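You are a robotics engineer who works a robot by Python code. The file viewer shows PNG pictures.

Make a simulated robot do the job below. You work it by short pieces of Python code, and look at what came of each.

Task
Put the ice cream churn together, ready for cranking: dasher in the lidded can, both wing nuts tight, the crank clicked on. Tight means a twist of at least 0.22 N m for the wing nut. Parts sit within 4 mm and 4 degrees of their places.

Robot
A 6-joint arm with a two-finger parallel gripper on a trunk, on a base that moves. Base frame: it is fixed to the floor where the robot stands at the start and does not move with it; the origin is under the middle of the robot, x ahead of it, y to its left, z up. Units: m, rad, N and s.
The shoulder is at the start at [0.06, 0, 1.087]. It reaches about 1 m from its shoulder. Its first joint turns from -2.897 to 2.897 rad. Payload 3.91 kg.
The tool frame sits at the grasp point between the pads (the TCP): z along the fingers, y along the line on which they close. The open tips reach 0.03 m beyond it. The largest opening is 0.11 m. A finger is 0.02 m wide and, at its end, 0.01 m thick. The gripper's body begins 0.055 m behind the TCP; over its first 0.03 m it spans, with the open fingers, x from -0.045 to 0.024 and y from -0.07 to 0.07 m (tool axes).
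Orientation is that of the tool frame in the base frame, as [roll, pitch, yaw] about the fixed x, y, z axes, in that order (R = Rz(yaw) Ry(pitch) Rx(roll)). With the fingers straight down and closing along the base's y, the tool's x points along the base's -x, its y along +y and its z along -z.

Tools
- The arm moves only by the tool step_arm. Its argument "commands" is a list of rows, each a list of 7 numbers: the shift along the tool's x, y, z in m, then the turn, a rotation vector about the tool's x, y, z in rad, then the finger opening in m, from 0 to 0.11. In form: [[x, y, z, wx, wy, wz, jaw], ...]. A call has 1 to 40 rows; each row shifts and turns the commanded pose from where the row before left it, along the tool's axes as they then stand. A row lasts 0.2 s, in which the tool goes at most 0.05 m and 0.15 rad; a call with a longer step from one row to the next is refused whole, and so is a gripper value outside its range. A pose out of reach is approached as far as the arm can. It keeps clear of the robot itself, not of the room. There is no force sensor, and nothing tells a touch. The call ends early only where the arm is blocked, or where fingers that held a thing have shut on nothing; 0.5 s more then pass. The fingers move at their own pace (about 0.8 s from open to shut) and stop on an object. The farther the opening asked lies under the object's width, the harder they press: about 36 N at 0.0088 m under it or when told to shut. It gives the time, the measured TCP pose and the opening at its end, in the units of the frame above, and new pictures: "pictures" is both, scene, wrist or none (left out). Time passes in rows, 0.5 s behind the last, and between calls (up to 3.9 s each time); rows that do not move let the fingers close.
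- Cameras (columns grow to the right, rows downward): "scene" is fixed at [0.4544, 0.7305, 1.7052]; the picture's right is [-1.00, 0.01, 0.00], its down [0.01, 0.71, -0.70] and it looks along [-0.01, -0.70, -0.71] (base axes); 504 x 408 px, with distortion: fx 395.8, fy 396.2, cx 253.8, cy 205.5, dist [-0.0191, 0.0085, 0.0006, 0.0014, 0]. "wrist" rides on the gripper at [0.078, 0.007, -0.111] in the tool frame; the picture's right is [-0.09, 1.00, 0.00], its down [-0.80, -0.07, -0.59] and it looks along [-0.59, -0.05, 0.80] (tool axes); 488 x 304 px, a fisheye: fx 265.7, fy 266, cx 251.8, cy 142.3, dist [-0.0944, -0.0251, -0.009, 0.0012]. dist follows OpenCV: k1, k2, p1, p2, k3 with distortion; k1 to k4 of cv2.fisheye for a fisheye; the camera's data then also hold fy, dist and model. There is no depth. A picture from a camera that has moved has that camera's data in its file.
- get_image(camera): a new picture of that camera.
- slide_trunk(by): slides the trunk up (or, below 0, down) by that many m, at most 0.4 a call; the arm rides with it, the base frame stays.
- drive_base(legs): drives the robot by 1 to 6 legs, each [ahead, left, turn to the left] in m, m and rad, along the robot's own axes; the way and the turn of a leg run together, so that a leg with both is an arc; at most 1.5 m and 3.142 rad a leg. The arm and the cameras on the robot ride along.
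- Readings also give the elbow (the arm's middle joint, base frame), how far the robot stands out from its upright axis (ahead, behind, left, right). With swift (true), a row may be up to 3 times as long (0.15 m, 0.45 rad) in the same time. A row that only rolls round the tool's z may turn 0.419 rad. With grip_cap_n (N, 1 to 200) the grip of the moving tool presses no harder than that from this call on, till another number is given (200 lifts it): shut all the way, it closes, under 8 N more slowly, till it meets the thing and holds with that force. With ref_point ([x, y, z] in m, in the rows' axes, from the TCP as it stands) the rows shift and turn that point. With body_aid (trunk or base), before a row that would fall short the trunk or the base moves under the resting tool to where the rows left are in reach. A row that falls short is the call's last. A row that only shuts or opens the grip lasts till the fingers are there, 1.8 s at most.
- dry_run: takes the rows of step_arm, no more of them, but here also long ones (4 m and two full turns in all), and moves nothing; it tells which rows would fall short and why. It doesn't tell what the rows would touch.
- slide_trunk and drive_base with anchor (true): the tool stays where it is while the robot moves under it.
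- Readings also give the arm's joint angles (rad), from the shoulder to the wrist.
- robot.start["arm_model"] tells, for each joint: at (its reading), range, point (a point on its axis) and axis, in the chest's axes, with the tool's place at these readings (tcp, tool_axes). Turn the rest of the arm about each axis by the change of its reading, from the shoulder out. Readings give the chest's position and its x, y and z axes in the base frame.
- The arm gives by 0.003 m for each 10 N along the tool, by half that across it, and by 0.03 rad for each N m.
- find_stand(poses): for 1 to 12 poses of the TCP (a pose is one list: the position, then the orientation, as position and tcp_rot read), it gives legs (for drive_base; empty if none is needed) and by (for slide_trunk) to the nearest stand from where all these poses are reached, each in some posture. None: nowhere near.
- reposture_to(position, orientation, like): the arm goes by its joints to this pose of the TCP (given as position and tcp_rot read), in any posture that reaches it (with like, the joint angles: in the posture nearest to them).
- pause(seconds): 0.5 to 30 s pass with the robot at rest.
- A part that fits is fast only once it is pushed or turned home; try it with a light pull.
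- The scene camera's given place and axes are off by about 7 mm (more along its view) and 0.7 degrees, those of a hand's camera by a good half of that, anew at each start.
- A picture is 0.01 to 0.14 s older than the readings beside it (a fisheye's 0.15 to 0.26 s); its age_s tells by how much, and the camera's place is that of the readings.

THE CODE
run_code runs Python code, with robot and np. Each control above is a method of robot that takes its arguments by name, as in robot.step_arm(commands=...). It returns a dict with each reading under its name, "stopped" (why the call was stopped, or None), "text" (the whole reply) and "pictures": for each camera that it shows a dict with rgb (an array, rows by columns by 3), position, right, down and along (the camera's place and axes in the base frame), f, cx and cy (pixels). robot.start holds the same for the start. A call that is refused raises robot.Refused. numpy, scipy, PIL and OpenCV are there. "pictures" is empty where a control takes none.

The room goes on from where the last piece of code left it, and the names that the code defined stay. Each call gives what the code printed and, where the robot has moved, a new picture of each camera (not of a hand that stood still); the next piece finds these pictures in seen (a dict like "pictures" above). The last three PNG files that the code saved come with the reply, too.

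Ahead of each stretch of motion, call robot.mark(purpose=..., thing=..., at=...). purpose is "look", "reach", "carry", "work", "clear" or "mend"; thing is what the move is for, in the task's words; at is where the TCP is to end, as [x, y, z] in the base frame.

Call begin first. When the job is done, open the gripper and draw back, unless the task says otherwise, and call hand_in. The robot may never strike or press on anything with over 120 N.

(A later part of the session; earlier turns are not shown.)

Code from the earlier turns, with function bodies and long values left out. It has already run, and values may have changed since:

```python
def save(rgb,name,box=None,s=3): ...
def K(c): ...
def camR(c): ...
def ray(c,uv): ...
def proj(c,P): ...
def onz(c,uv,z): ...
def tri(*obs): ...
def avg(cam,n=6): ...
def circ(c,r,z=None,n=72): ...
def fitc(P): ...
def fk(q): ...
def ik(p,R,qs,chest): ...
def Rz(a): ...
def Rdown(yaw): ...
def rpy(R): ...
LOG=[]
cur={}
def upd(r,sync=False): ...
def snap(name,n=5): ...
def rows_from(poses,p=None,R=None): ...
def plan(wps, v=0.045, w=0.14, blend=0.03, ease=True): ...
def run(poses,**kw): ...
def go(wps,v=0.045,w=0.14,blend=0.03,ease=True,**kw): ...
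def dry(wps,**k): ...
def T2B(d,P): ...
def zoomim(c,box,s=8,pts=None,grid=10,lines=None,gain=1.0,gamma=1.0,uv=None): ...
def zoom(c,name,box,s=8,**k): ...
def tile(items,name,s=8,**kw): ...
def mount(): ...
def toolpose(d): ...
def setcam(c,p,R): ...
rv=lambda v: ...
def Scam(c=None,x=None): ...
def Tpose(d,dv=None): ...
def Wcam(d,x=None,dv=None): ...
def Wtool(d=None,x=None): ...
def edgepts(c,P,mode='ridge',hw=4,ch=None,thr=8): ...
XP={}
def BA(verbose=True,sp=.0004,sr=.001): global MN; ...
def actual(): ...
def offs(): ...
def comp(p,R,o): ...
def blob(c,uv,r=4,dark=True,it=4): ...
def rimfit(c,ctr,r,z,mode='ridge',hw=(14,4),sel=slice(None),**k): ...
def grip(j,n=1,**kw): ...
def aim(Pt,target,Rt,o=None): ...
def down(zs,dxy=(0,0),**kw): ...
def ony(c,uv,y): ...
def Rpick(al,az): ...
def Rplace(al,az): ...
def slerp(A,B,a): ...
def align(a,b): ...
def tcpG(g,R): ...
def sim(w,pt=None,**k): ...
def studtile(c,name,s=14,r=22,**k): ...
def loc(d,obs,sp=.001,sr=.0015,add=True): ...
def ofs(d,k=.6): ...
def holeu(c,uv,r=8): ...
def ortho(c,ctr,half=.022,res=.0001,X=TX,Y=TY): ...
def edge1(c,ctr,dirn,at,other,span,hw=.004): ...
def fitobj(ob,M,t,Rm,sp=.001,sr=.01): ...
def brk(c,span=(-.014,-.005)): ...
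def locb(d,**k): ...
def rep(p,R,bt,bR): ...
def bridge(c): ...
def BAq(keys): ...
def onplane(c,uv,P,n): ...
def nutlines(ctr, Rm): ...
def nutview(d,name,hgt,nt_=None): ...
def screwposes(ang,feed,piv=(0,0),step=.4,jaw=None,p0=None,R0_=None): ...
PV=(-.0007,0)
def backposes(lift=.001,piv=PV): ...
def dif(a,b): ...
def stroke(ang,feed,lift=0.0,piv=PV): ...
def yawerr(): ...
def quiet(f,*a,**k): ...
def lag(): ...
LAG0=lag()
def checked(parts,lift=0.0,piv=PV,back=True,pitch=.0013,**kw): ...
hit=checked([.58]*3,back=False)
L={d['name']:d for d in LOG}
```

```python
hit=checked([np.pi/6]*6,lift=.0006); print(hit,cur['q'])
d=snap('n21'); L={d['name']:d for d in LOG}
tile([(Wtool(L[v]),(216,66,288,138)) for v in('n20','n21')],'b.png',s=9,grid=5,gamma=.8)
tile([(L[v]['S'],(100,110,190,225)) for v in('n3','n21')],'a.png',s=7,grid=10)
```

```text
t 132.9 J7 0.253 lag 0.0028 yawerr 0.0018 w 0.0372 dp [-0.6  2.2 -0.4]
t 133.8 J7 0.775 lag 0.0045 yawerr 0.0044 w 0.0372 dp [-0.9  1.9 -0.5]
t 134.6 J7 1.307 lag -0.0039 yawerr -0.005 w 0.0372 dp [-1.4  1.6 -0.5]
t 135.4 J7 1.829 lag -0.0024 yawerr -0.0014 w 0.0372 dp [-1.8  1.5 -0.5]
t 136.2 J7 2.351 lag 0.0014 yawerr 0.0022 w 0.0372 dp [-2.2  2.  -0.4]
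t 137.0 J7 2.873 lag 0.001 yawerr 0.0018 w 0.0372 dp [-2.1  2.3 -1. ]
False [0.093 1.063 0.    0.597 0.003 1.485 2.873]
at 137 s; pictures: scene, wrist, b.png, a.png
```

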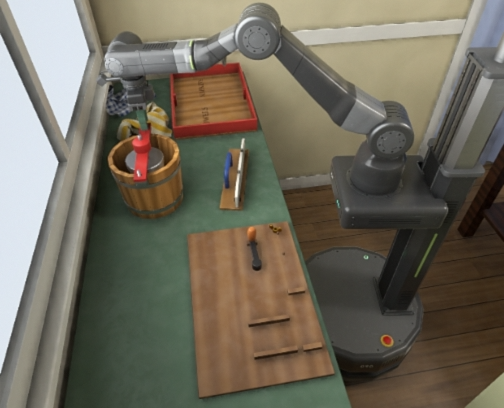

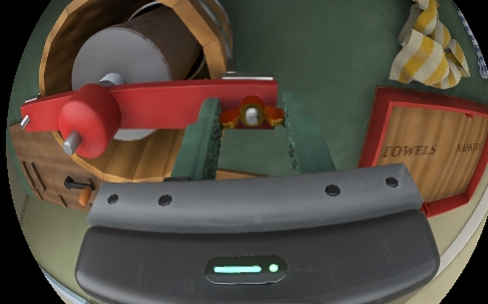

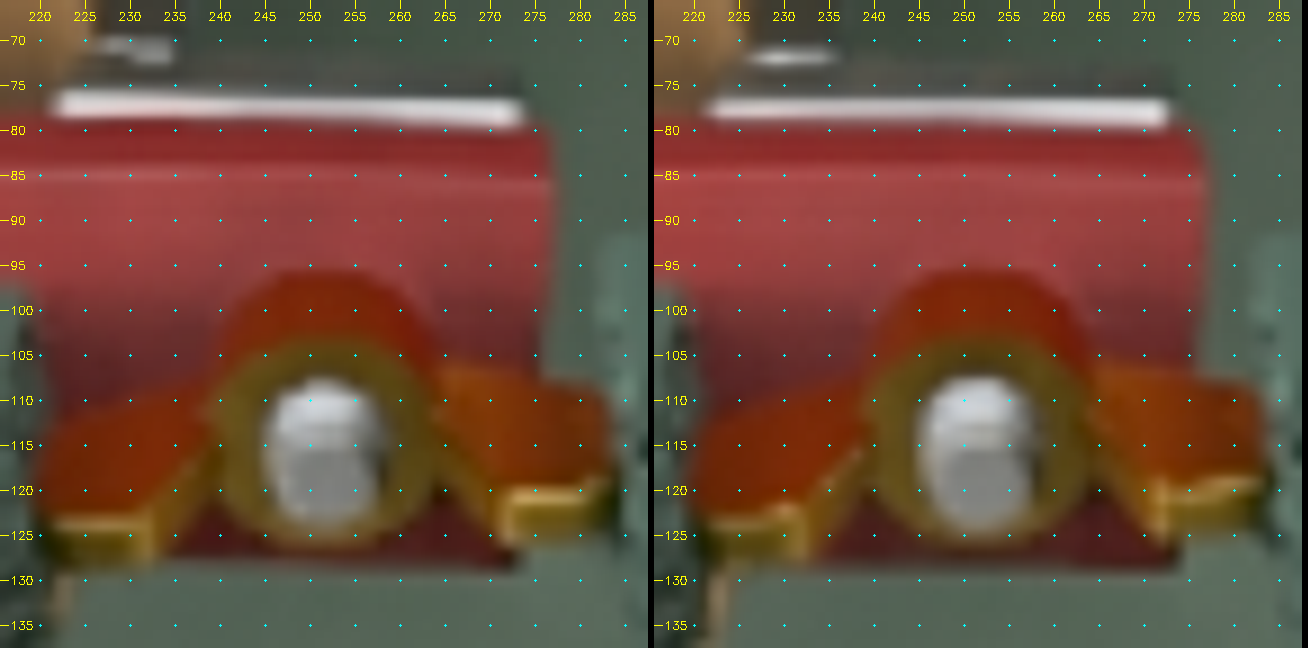

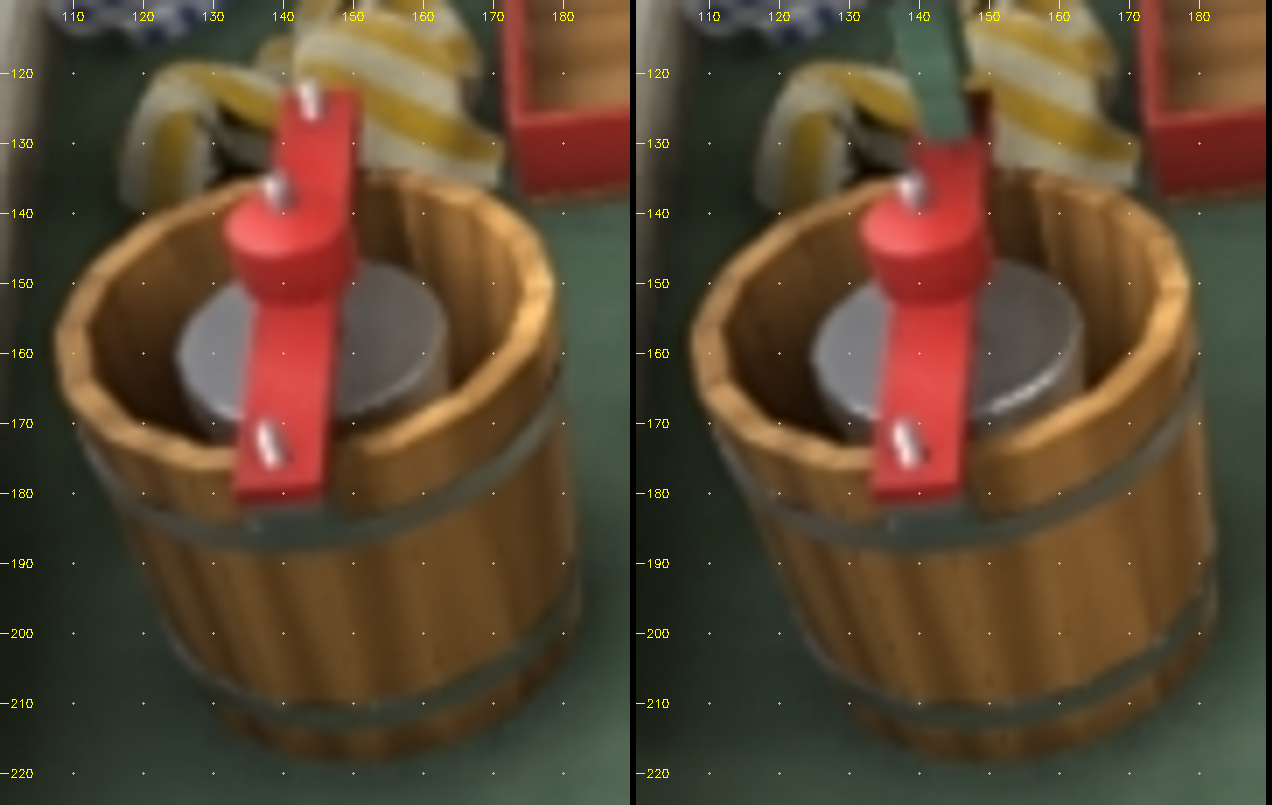

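```python
hit=checked([np.pi/6]*6,lift=.0007); print(hit,cur['q'])
d=snap('n22'); L={d['name']:d for d in LOG}
tile([(Wtool(L[v]),(216,66,288,138)) for v in('n21','n22')],'b.png',s=9,grid=5,gamma=.8)
tile([(L[v]['S'],(100,110,190,225)) for v in('n3','n22')],'a.png',s=7,grid=10)
```

```text
t 141.7 J7 0.262 lag -0.0038 yawerr -0.0032 w 0.0372 dp [-0.3  3.3 -1.3]
t 142.4 J7 0.78 lag 0.0018 yawerr 0.0024 w 0.0367 dp [-0.4  3.  -1.4]
True [0.091 1.058 0.    0.607 0.    1.475 0.78 ]
at 142 s; pictures: scene, wrist, b.png, a.png
```

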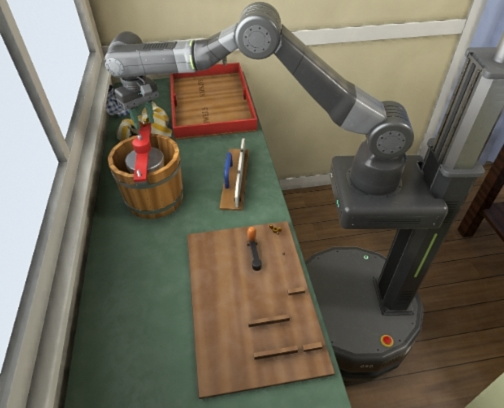

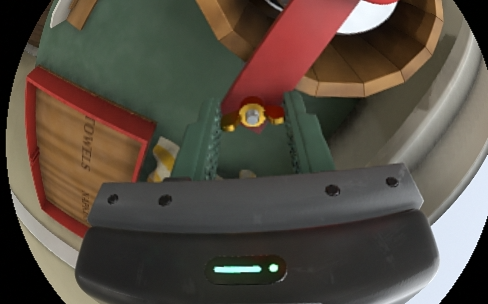

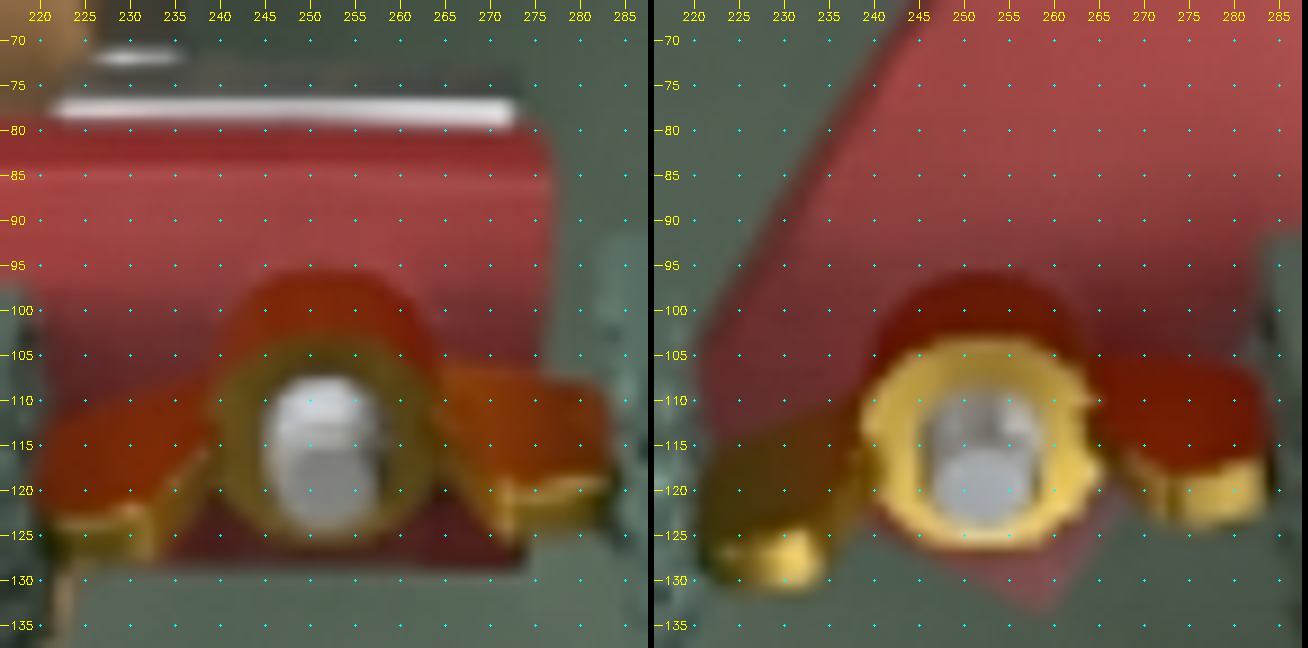

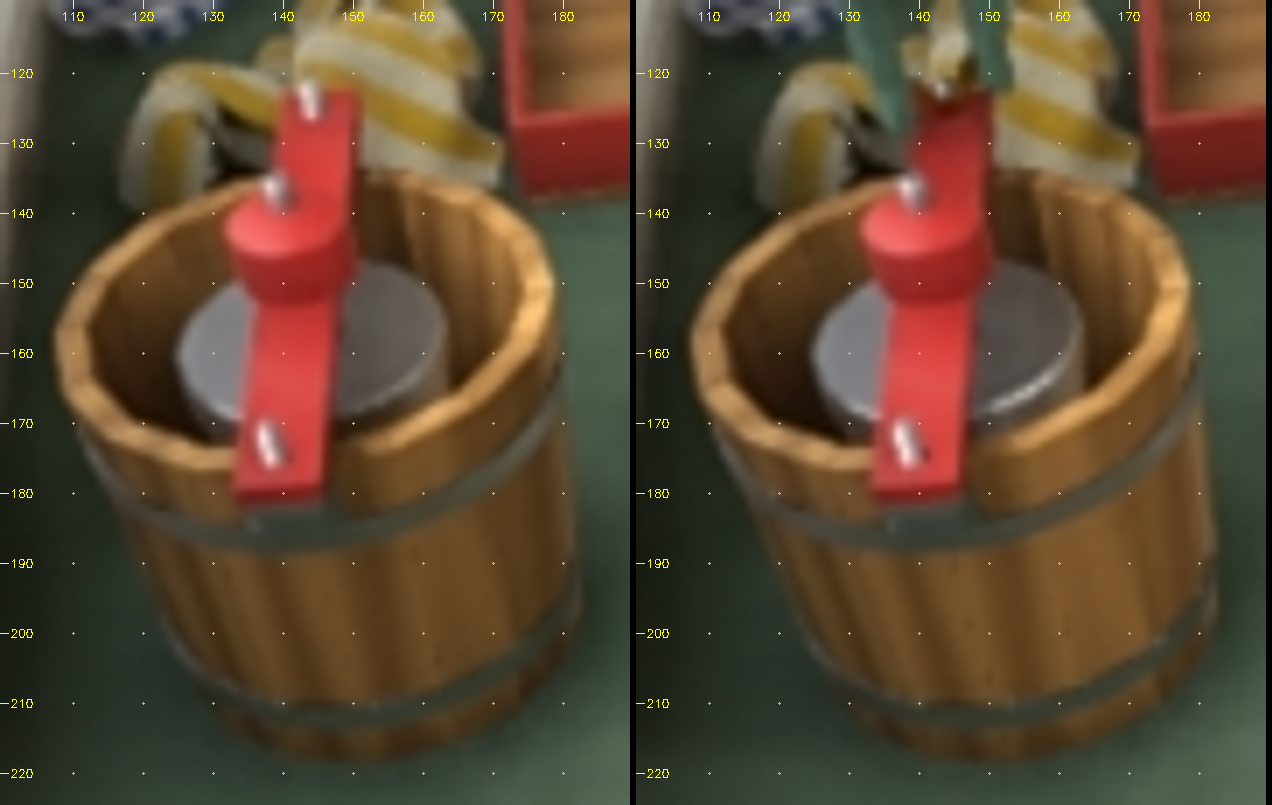

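```python
ps=[(cur['cp'],cur['cR'],.026)]+screwposes(.24,0,PV,step=.12,jaw=.026)
run(ps+[ps[-1]],grip_cap_n=30); print(lag()-LAG0)
d=snap('n23'); L={d['name']:d for d in LOG}
tile([(Wtool(L[v]),(216,66,288,138)) for v in('n22','n23')],'b.png',s=9,grid=5,gamma=.8)
tile([(L[v]['S'],(100,110,190,225)) for v in('n3','n23')],'a.png',s=7,grid=10)
```

```text
t 144.3 p [ 0.7876 -0.2914  1.0514] err mm [ 0.2  1.2 -1.2] rot err [-0.002  -0.0009 -0.0046] w 0.0348 q [0.093 1.058 0.    0.607 0.    1.475 1.025] chest [ 0.032  -0.1614  1.0858]
-0.005192474660428825
at 144 s; pictures: scene, wrist, b.png, a.png
```

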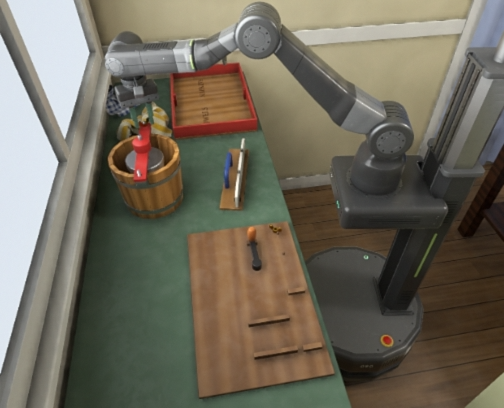

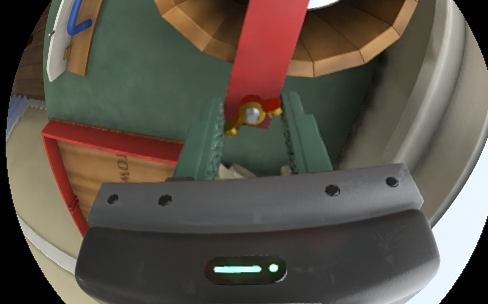

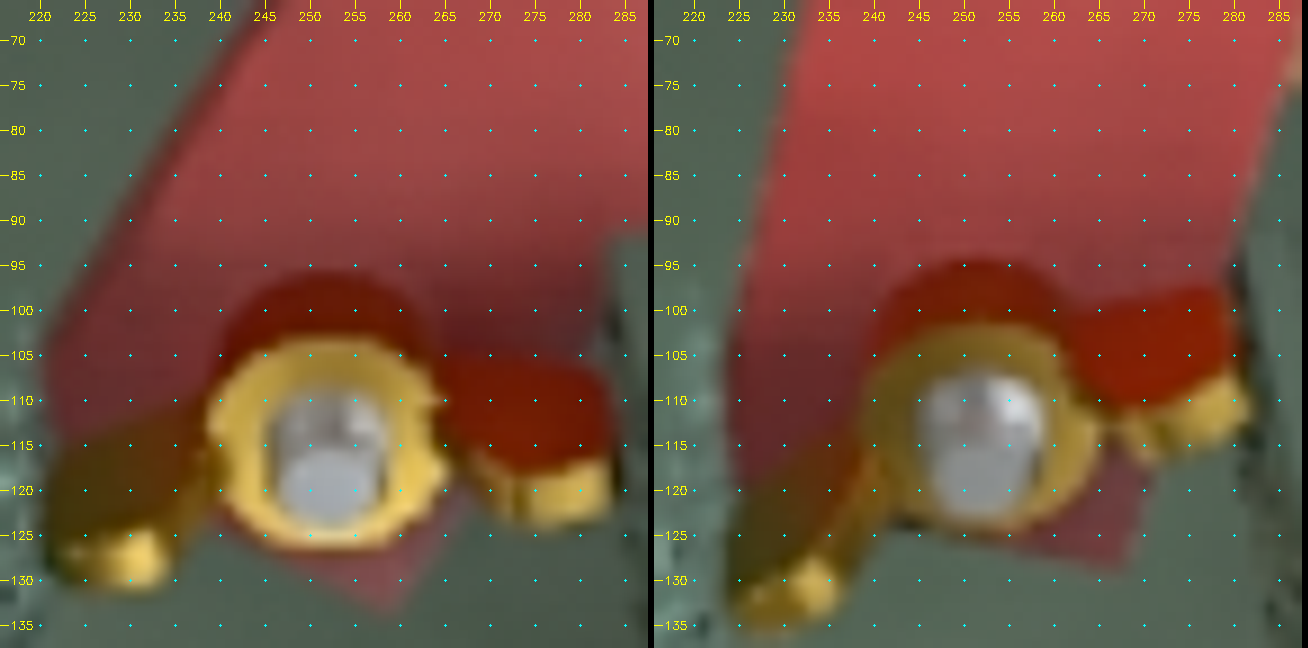

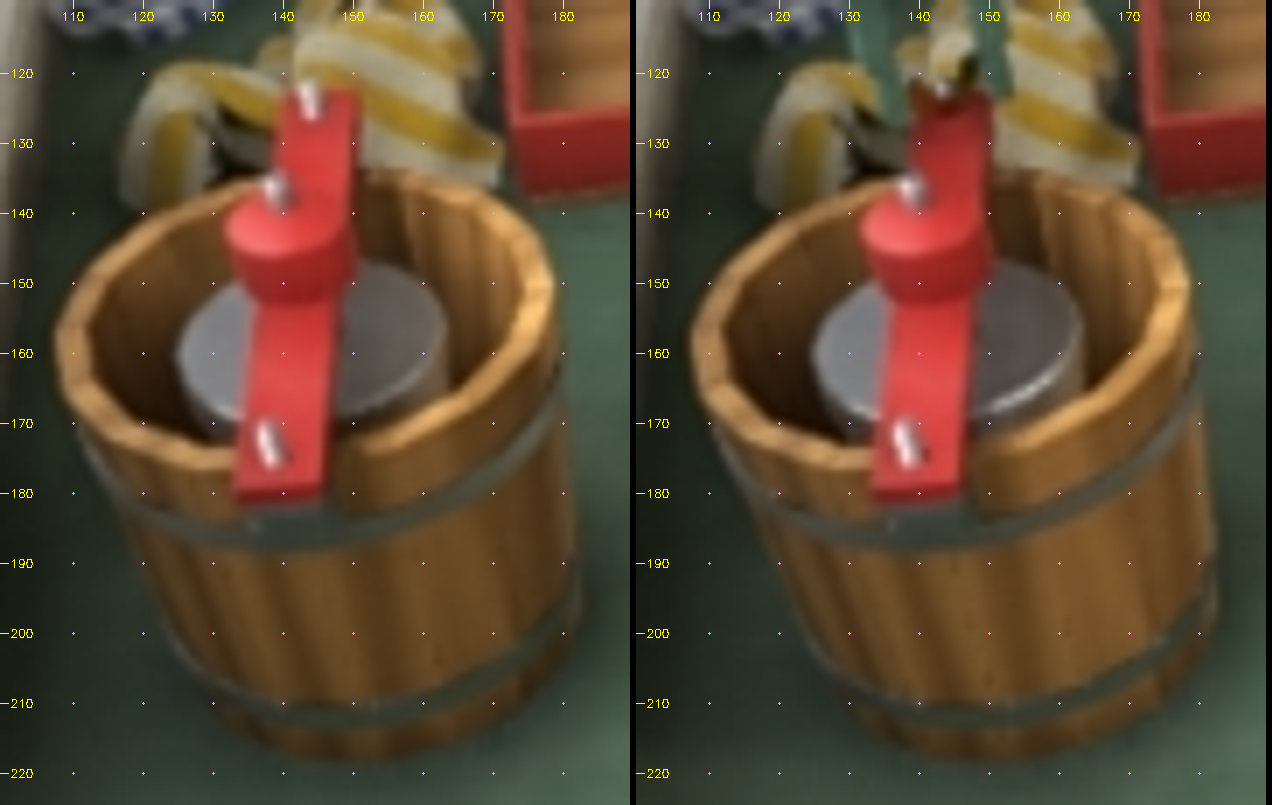

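```python
Wt=Wtool(d); a,b=onz(Wt,(229.5,132.7),.0142),onz(Wt,(275.5,112.8),.0142); rel=np.arctan2((b-a)[0],(b-a)[1]); print('tool ahead of nut',rel,(a+b)/2)
back=(np.pi/2+.60-np.pi)-rel
ps=[(cur['cp'],cur['cR'],.05)]+screwposes(back,-.0006,PV,jaw=.05)
run(ps+[(ps[-1][0],ps[-1][1],.006)],grip_cap_n=16); print('lag',lag()-LAG0)
d=snap('n24'); L={d['name']:d for d in LOG}
tile([(Wtool(L[v]),(216,66,288,158)) for v in('n23','n24')],'b.png',s=9,grid=5,gamma=.8)
```

```text
tool ahead of nut 0.38317257165975416 [-0.0012 -0.0001  0.0142]
t 148.3 p [ 0.785  -0.2918  1.0512] err mm [-2.   1.6 -2. ] rot err [-0.      0.004   0.0086] w 0.0163 q [ 0.094  1.059  0.     0.604  0.005  1.482 -0.344] chest [ 0.0318 -0.1614  1.0858]
lag 0.008402924622914032
at 148 s; pictures: scene, wrist, b.png
```

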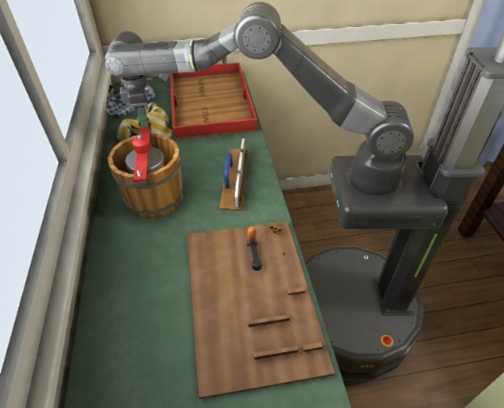

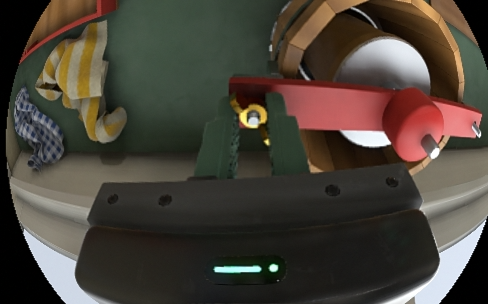

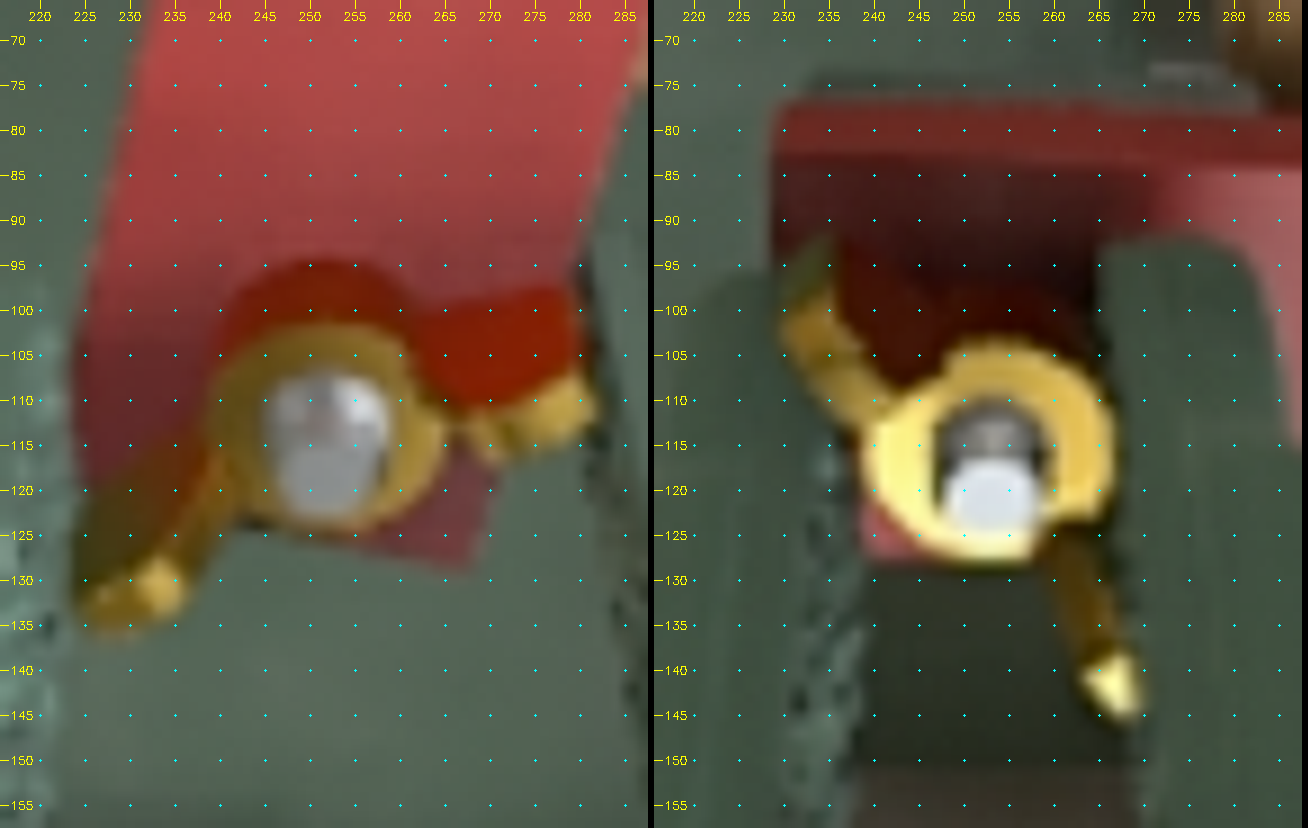

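```python
def wingang(d,ua,ub,z=.0137):
    Wt=Wtool(d); a,b=onz(Wt,ua,z),onz(Wt,ub,z); return np.arctan2((b-a)[1],-(b-a)[0])
print(wingang(d,(232.5,102.5),(266,141)))
ps=screwposes(.12,0,PV,step=.06)
run(ps+[ps[-1]]); print('lag',lag()-LAG0)
d=snap('n25'); L={d['name']:d for d in LOG}
tile([(Wtool(L[v]),(216,66,288,158)) for v in('n24','n25')],'b.png',s=9,grid=5,gamma=.8)
tile([(L[v]['S'],(100,110,190,225)) for v in('n3','n25')],'a.png',s=7,grid=10)
```

```text
0.5433426788137602
t 149.1 p [ 0.7849 -0.2917  1.0512] err mm [-2.1  1.6 -2. ] rot err [0.0006 0.0016 0.0106] w 0.0163 q [ 0.093  1.056  0.     0.609  0.003  1.475 -0.225] chest [ 0.0319 -0.1615  1.0857]
lag 0.010558701743395904
at 149 s; pictures: scene, wrist, b.png, a.png
```

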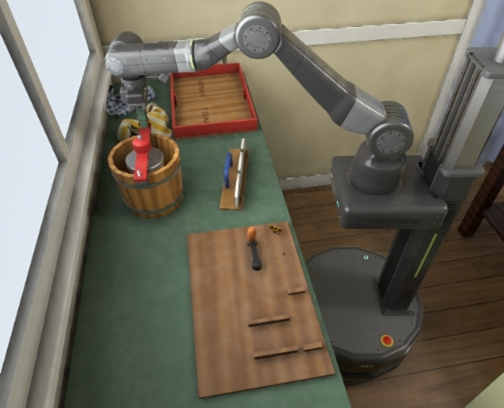

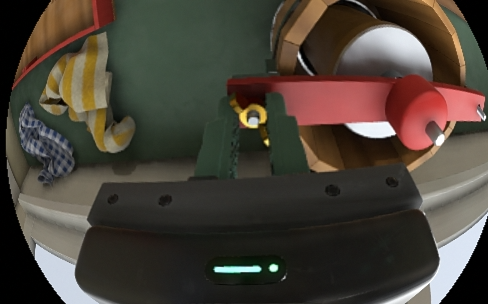

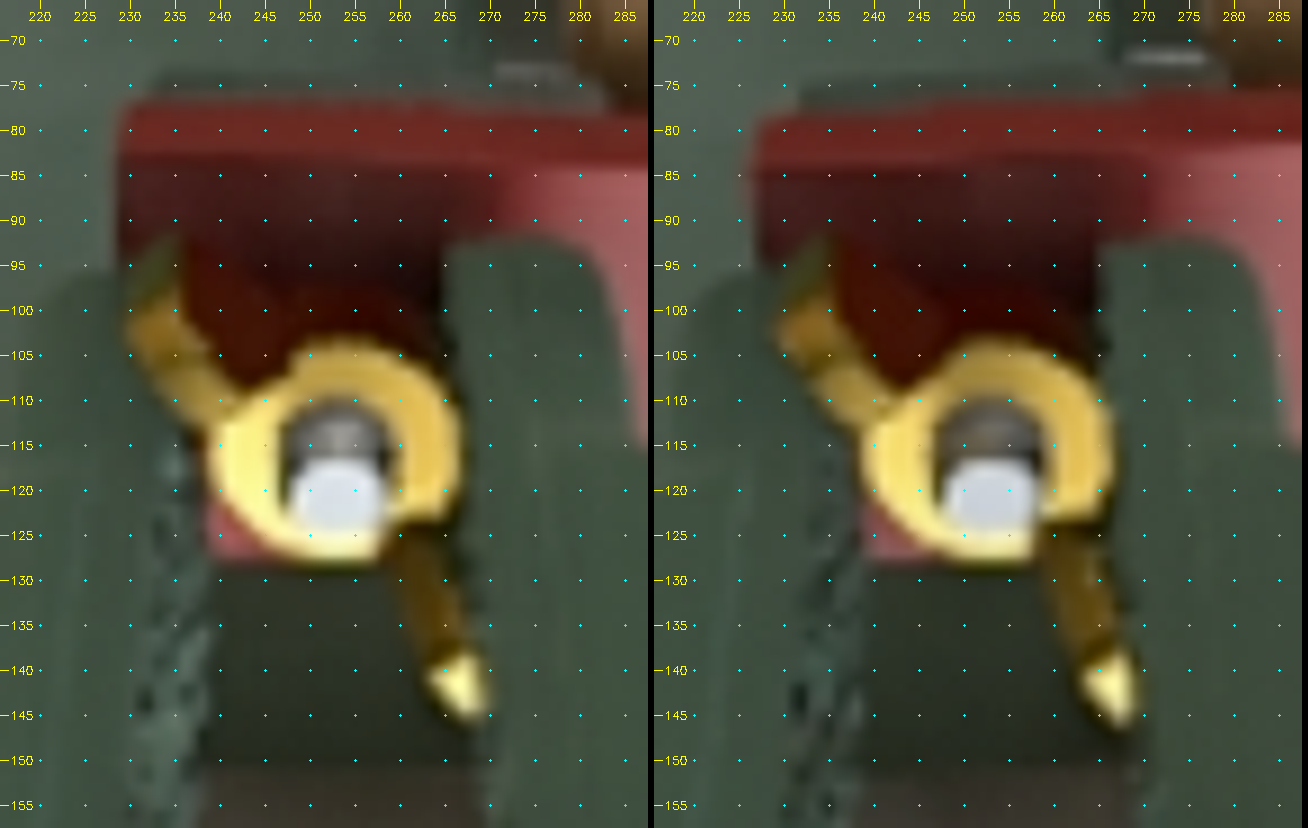

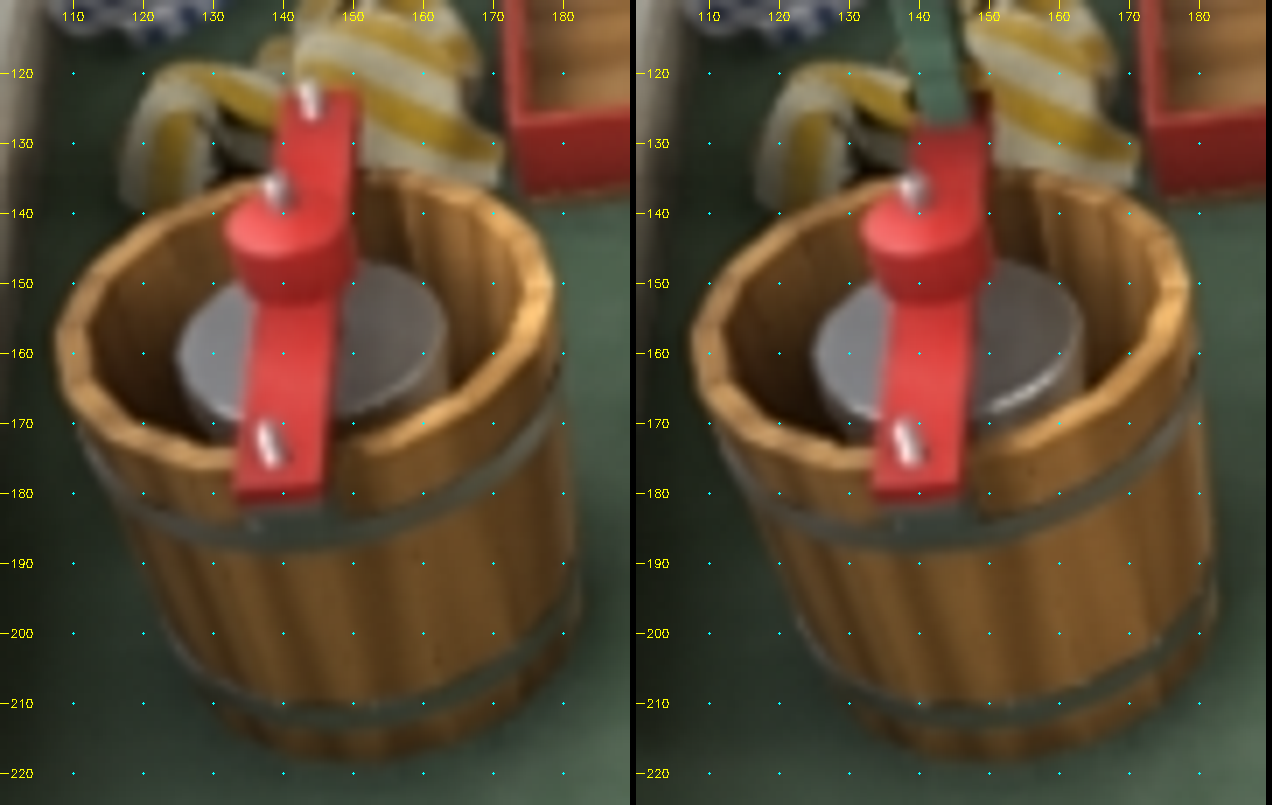

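```python
ps=screwposes(.15,0,PV,step=.075)
run(ps+[ps[-1]]); print('lag',lag()-LAG0)
d=snap('n26'); L={d['name']:d for d in LOG}
tile([(Wtool(L[v]),(216,66,288,158)) for v in('n25','n26')],'b.png',s=9,grid=5,gamma=.8)
tile([(L[v]['S'],(100,110,190,225)) for v in('n3','n26')],'a.png',s=7,grid=10)
```

```text
t 149.8 p [ 0.7848 -0.2915  1.0512] err mm [-2.2  1.7 -2. ] rot err [-0.0024  0.0029  0.0165] w 0.017 q [ 0.093  1.056  0.     0.609  0.002  1.477 -0.08 ] chest [ 0.0317 -0.1615  1.0858]
lag 0.01565727107208703
at 150 s; pictures: scene, wrist, b.png, a.png
```

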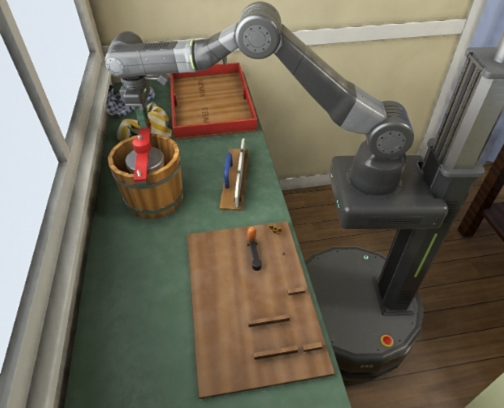

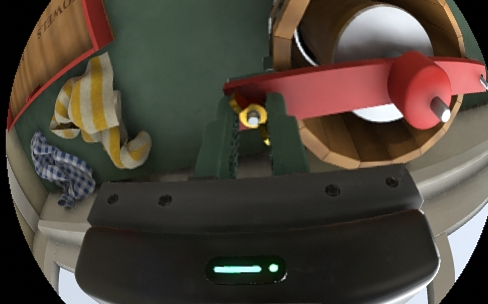

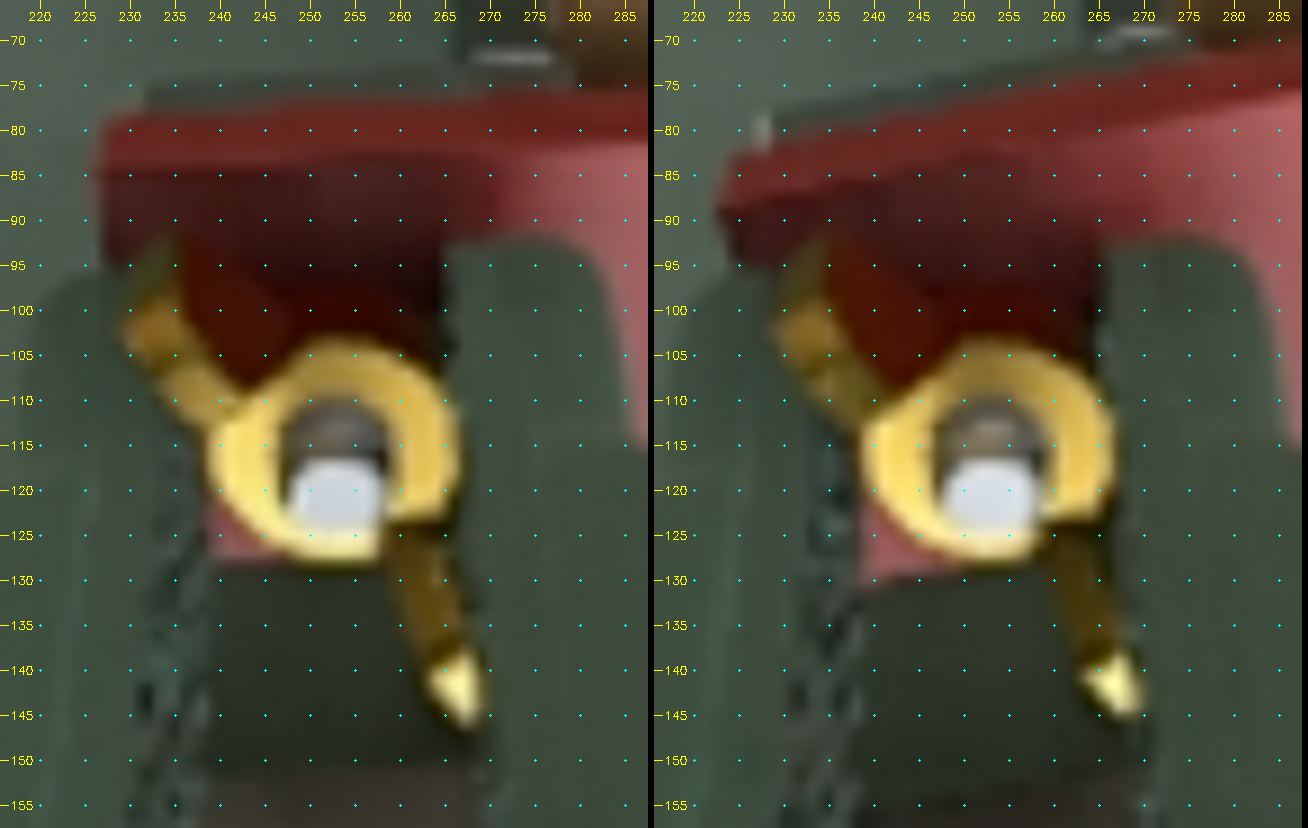

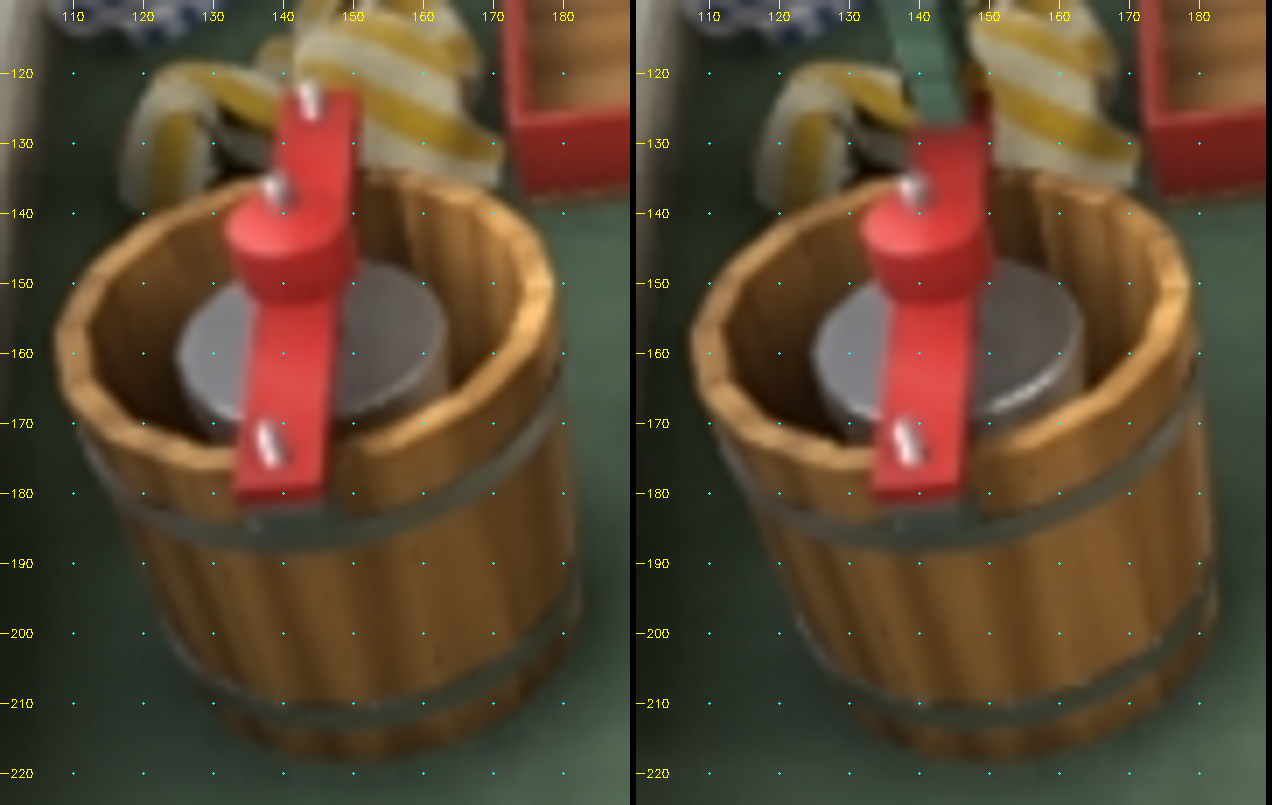

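```python
cb=Wcam(L['br1']); a,b=onz(cb,(80.9,116.3),.8485),onz(cb,(84.8,91.3),.8485); ny1=np.arctan2(*(a-b)[1::-1]); print(ny1)
robot.mark(purpose='clear',thing='wing nut',at=[0.786,-0.29,1.1])
p0=cur['cp'].copy(); R_=cur['cR']@Rz(-.012)
run([(p0,R_,.04)],grip_cap_n=200)
N=XP['nut1'].copy(); Rn=Rdown(ny1+np.pi/2)
robot.mark(purpose='reach',thing='wing nut',at=(N+[0,0,.025]).round(4).tolist())
w=[(p0+[0,0,.06],None,.04),([.62,-.2,1.09],slerp(R_,Rn,.4),.052),(N+[.015,-.012,.125],Rn,.052),(N+[0,-.0025,.065],Rn,.052)]
dry(w); ps=plan(w,blend=.04); run(ps+[ps[-1]])
d=snap('m1'); c=Wcam(d); p,R=Tpose(d); print(p,p-cur['cp'])
zoom(c,'a.png',(205,50,300,120),13,grid=5,lines=nutlines(N,Rn),gamma=.8)
zoom(d['S'],'b.png',(100,105,190,195),9)
```

```text
-0.44580573786692185
t 150.6 p [ 0.7865 -0.2924  1.052 ] err mm [-0.5  0.8 -1.2] rot err [-0.0003  0.0049 -0.0015] w 0.0398 q [ 0.094  1.059  0.     0.602  0.003  1.482 -0.077] chest [ 0.0318 -0.1617  1.0858]
15 every row is in reach
t 154.9 p [ 0.392  -0.0276  0.9009] err mm [-0.9  0.3 -2.4] rot err [-0.0056 -0.0002 -0.0004] w 0.0516 q [-0.618  0.663  0.     2.066 -0.012  0.414 -0.496] chest [ 0.0306 -0.1611  1.0868]
[ 0.3917 -0.0257  0.9033] [-0.0012  0.0021 -0.    ]
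at 155 s; pictures: scene, wrist, a.png, b.png
```

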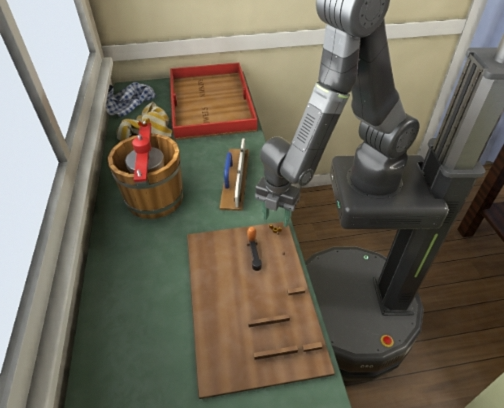

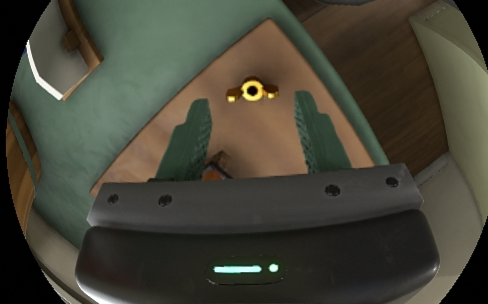

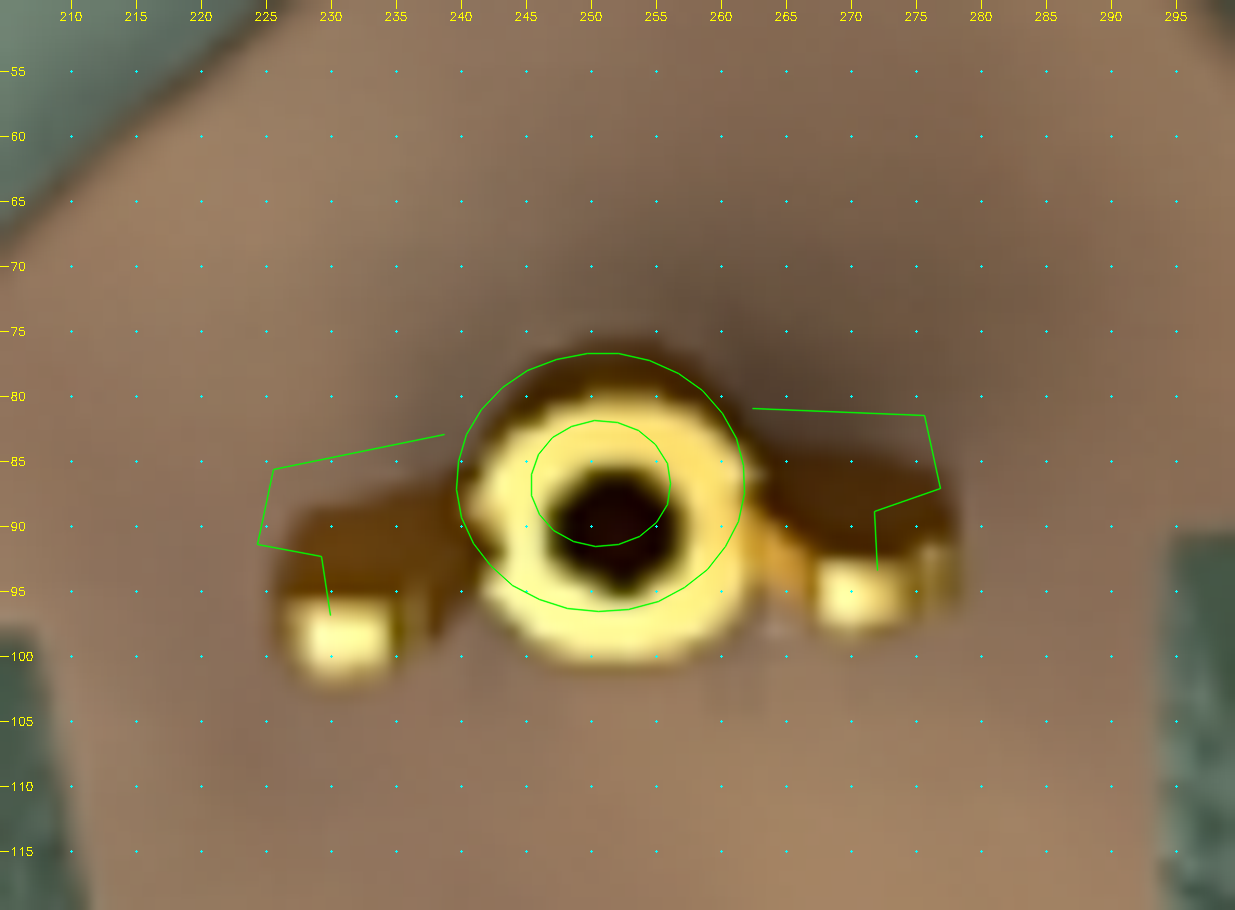

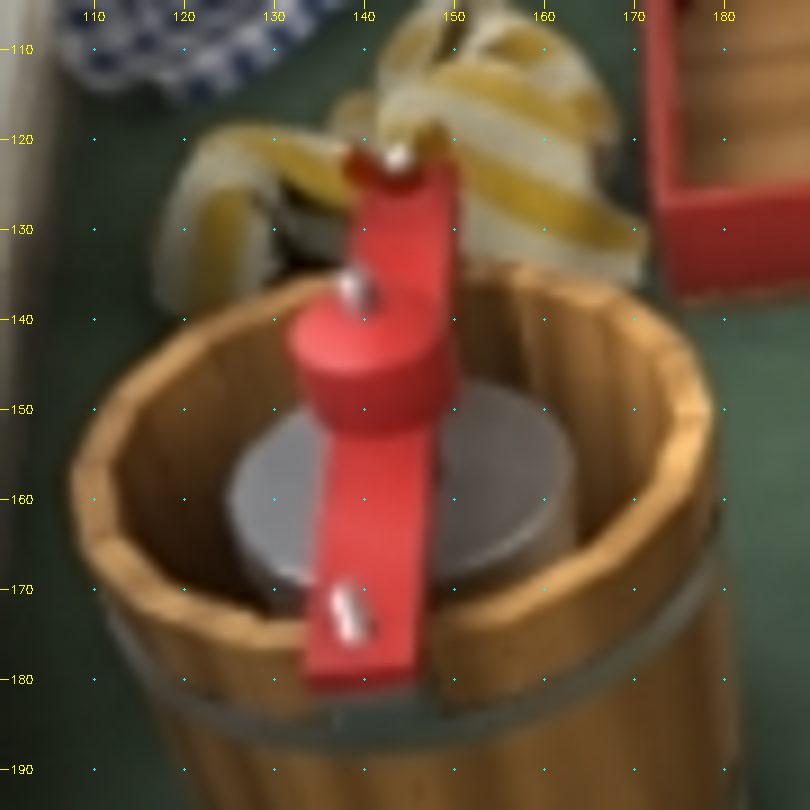

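```python
Wt=Wtool(d); u=blob(Wt,(252,90.3),7.5); n_t=onz(Wt,u,.0638); a,b=onz(Wt,(231,98.7),.0533),onz(Wt,(273.5,94.7),.0533); rel=np.arctan2((b-a)[0],(b-a)[1]); print(n_t,rel)
e=R@n_t; p1=cur['cp']+[e[0],e[1],-(.0638-.0245)]; R1=rv(np.array([.003,0,0]))@cur['cR']@Rz(-rel)
ps=plan([(p1+[0,0,.018],R1,.052),(p1,R1,.052)],v=.016,blend=.01); run(ps+[ps[-1]])
d=snap('m2'); p,R=Tpose(d); Wt=Wtool(d); u=blob(Wt,(252,113),9); zz=(p[2]+cur['p'][2])/2-N[2]; n_t=onz(Wt,u,zz); print(u,n_t,p-cur['cp'],R[:,2])
zoom(Wt,'a.png',(200,75,305,145),12,grid=5,lines=nutlines(n_t,np.eye(3)),gamma=.8)
```

```text
[-0.0037 -0.      0.0638] 0.016153989182032192
t 156.1 p [ 0.3936 -0.0254  0.862 ] err mm [-1.  -0.5 -2. ] rot err [-0.0023  0.0015 -0.0025] w 0.0516 q [-0.616  0.784  0.     2.056  0.007  0.3   -0.529] chest [ 0.0308 -0.161   1.0868]
[254.6609 110.9472] [0.0011 0.0018 0.0239] [-0.0003 -0.0003 -0.0017] [-0.0016  0.001  -1.    ]
at 156 s; pictures: scene, wrist, a.png
```

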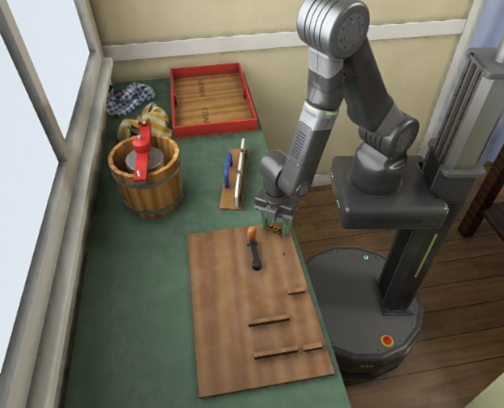

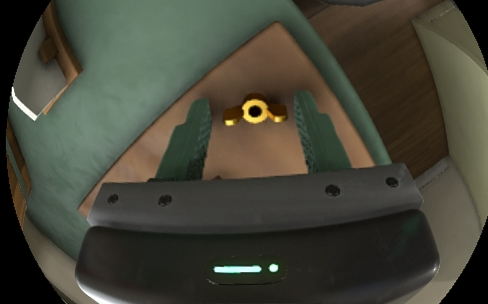

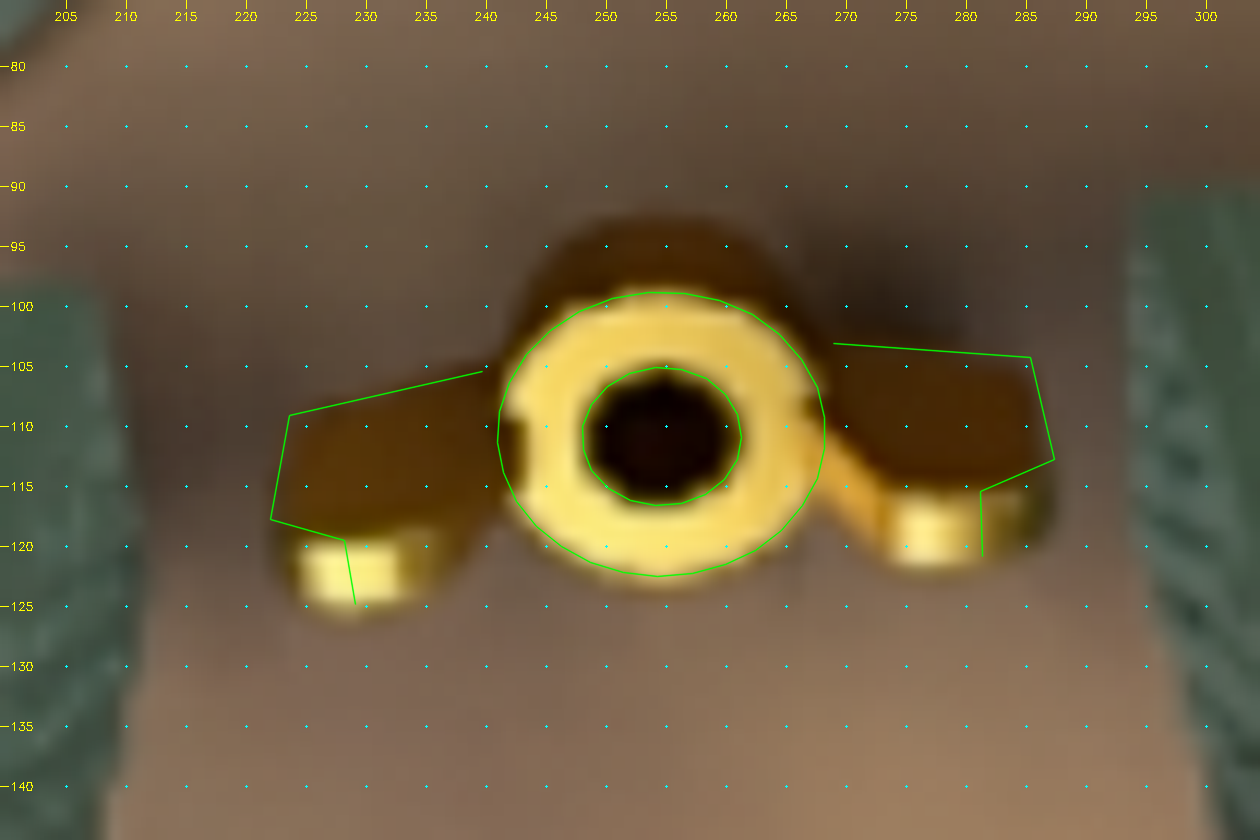

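```python
grip(0.028)
SN=XP['studNtop'].copy()
robot.mark(purpose='carry',thing='wing nut',at=[0.758,-0.06,1.06])
Rt=Rdown(3.03); nt=np.array([.0008,-.0002,.024])
p1=SN+[0,0,.022+.010]-Rt@nt-[0,.002,0]
w=[(cur['cp']+[0,0,.10],None,None),([.63,-.05,1.11],slerp(cur['cR'],Rt,.7),None),(p1+[0,0,.025],Rt,None),(p1,Rt,None)]
dry(w); ps=plan(w,v=.04,blend=.04); run(ps+[ps[-1]])
d=snap('m3'); c=Wcam(d); p,R=Tpose(d); print(p,p-cur['cp'],p+R@nt)
zoom(c,'a.png',(200,60,305,135),12,grid=5,lines=nutlines(p+R@nt,R),pts=[SN,SN-[0,0,.0165]])
```

```text
t 156.9 p [ 0.3941 -0.0252  0.8624] err mm [-0.5 -0.3 -1.6] rot err [-0.0023  0.0015 -0.0025] w 0.0368 q [-0.616  0.784  0.     2.054  0.003  0.304 -0.525] chest [ 0.0307 -0.1611  1.0868]
18 every row is in reach
t 161.6 p [ 0.7555 -0.0621  1.0907] err mm [-1.6 -0.3  0. ] rot err [-0.003  -0.0037 -0.0034] w 0.0368 q [-0.248  0.932  0.     0.742 -0.005  1.464 -2.78 ] chest [ 0.0326 -0.1603  1.0858]
[ 0.7564 -0.0621  1.0919] [-0.0007 -0.0003  0.0012] [ 0.7572 -0.0622  1.0679]
at 162 s; pictures: scene, wrist, a.png
```

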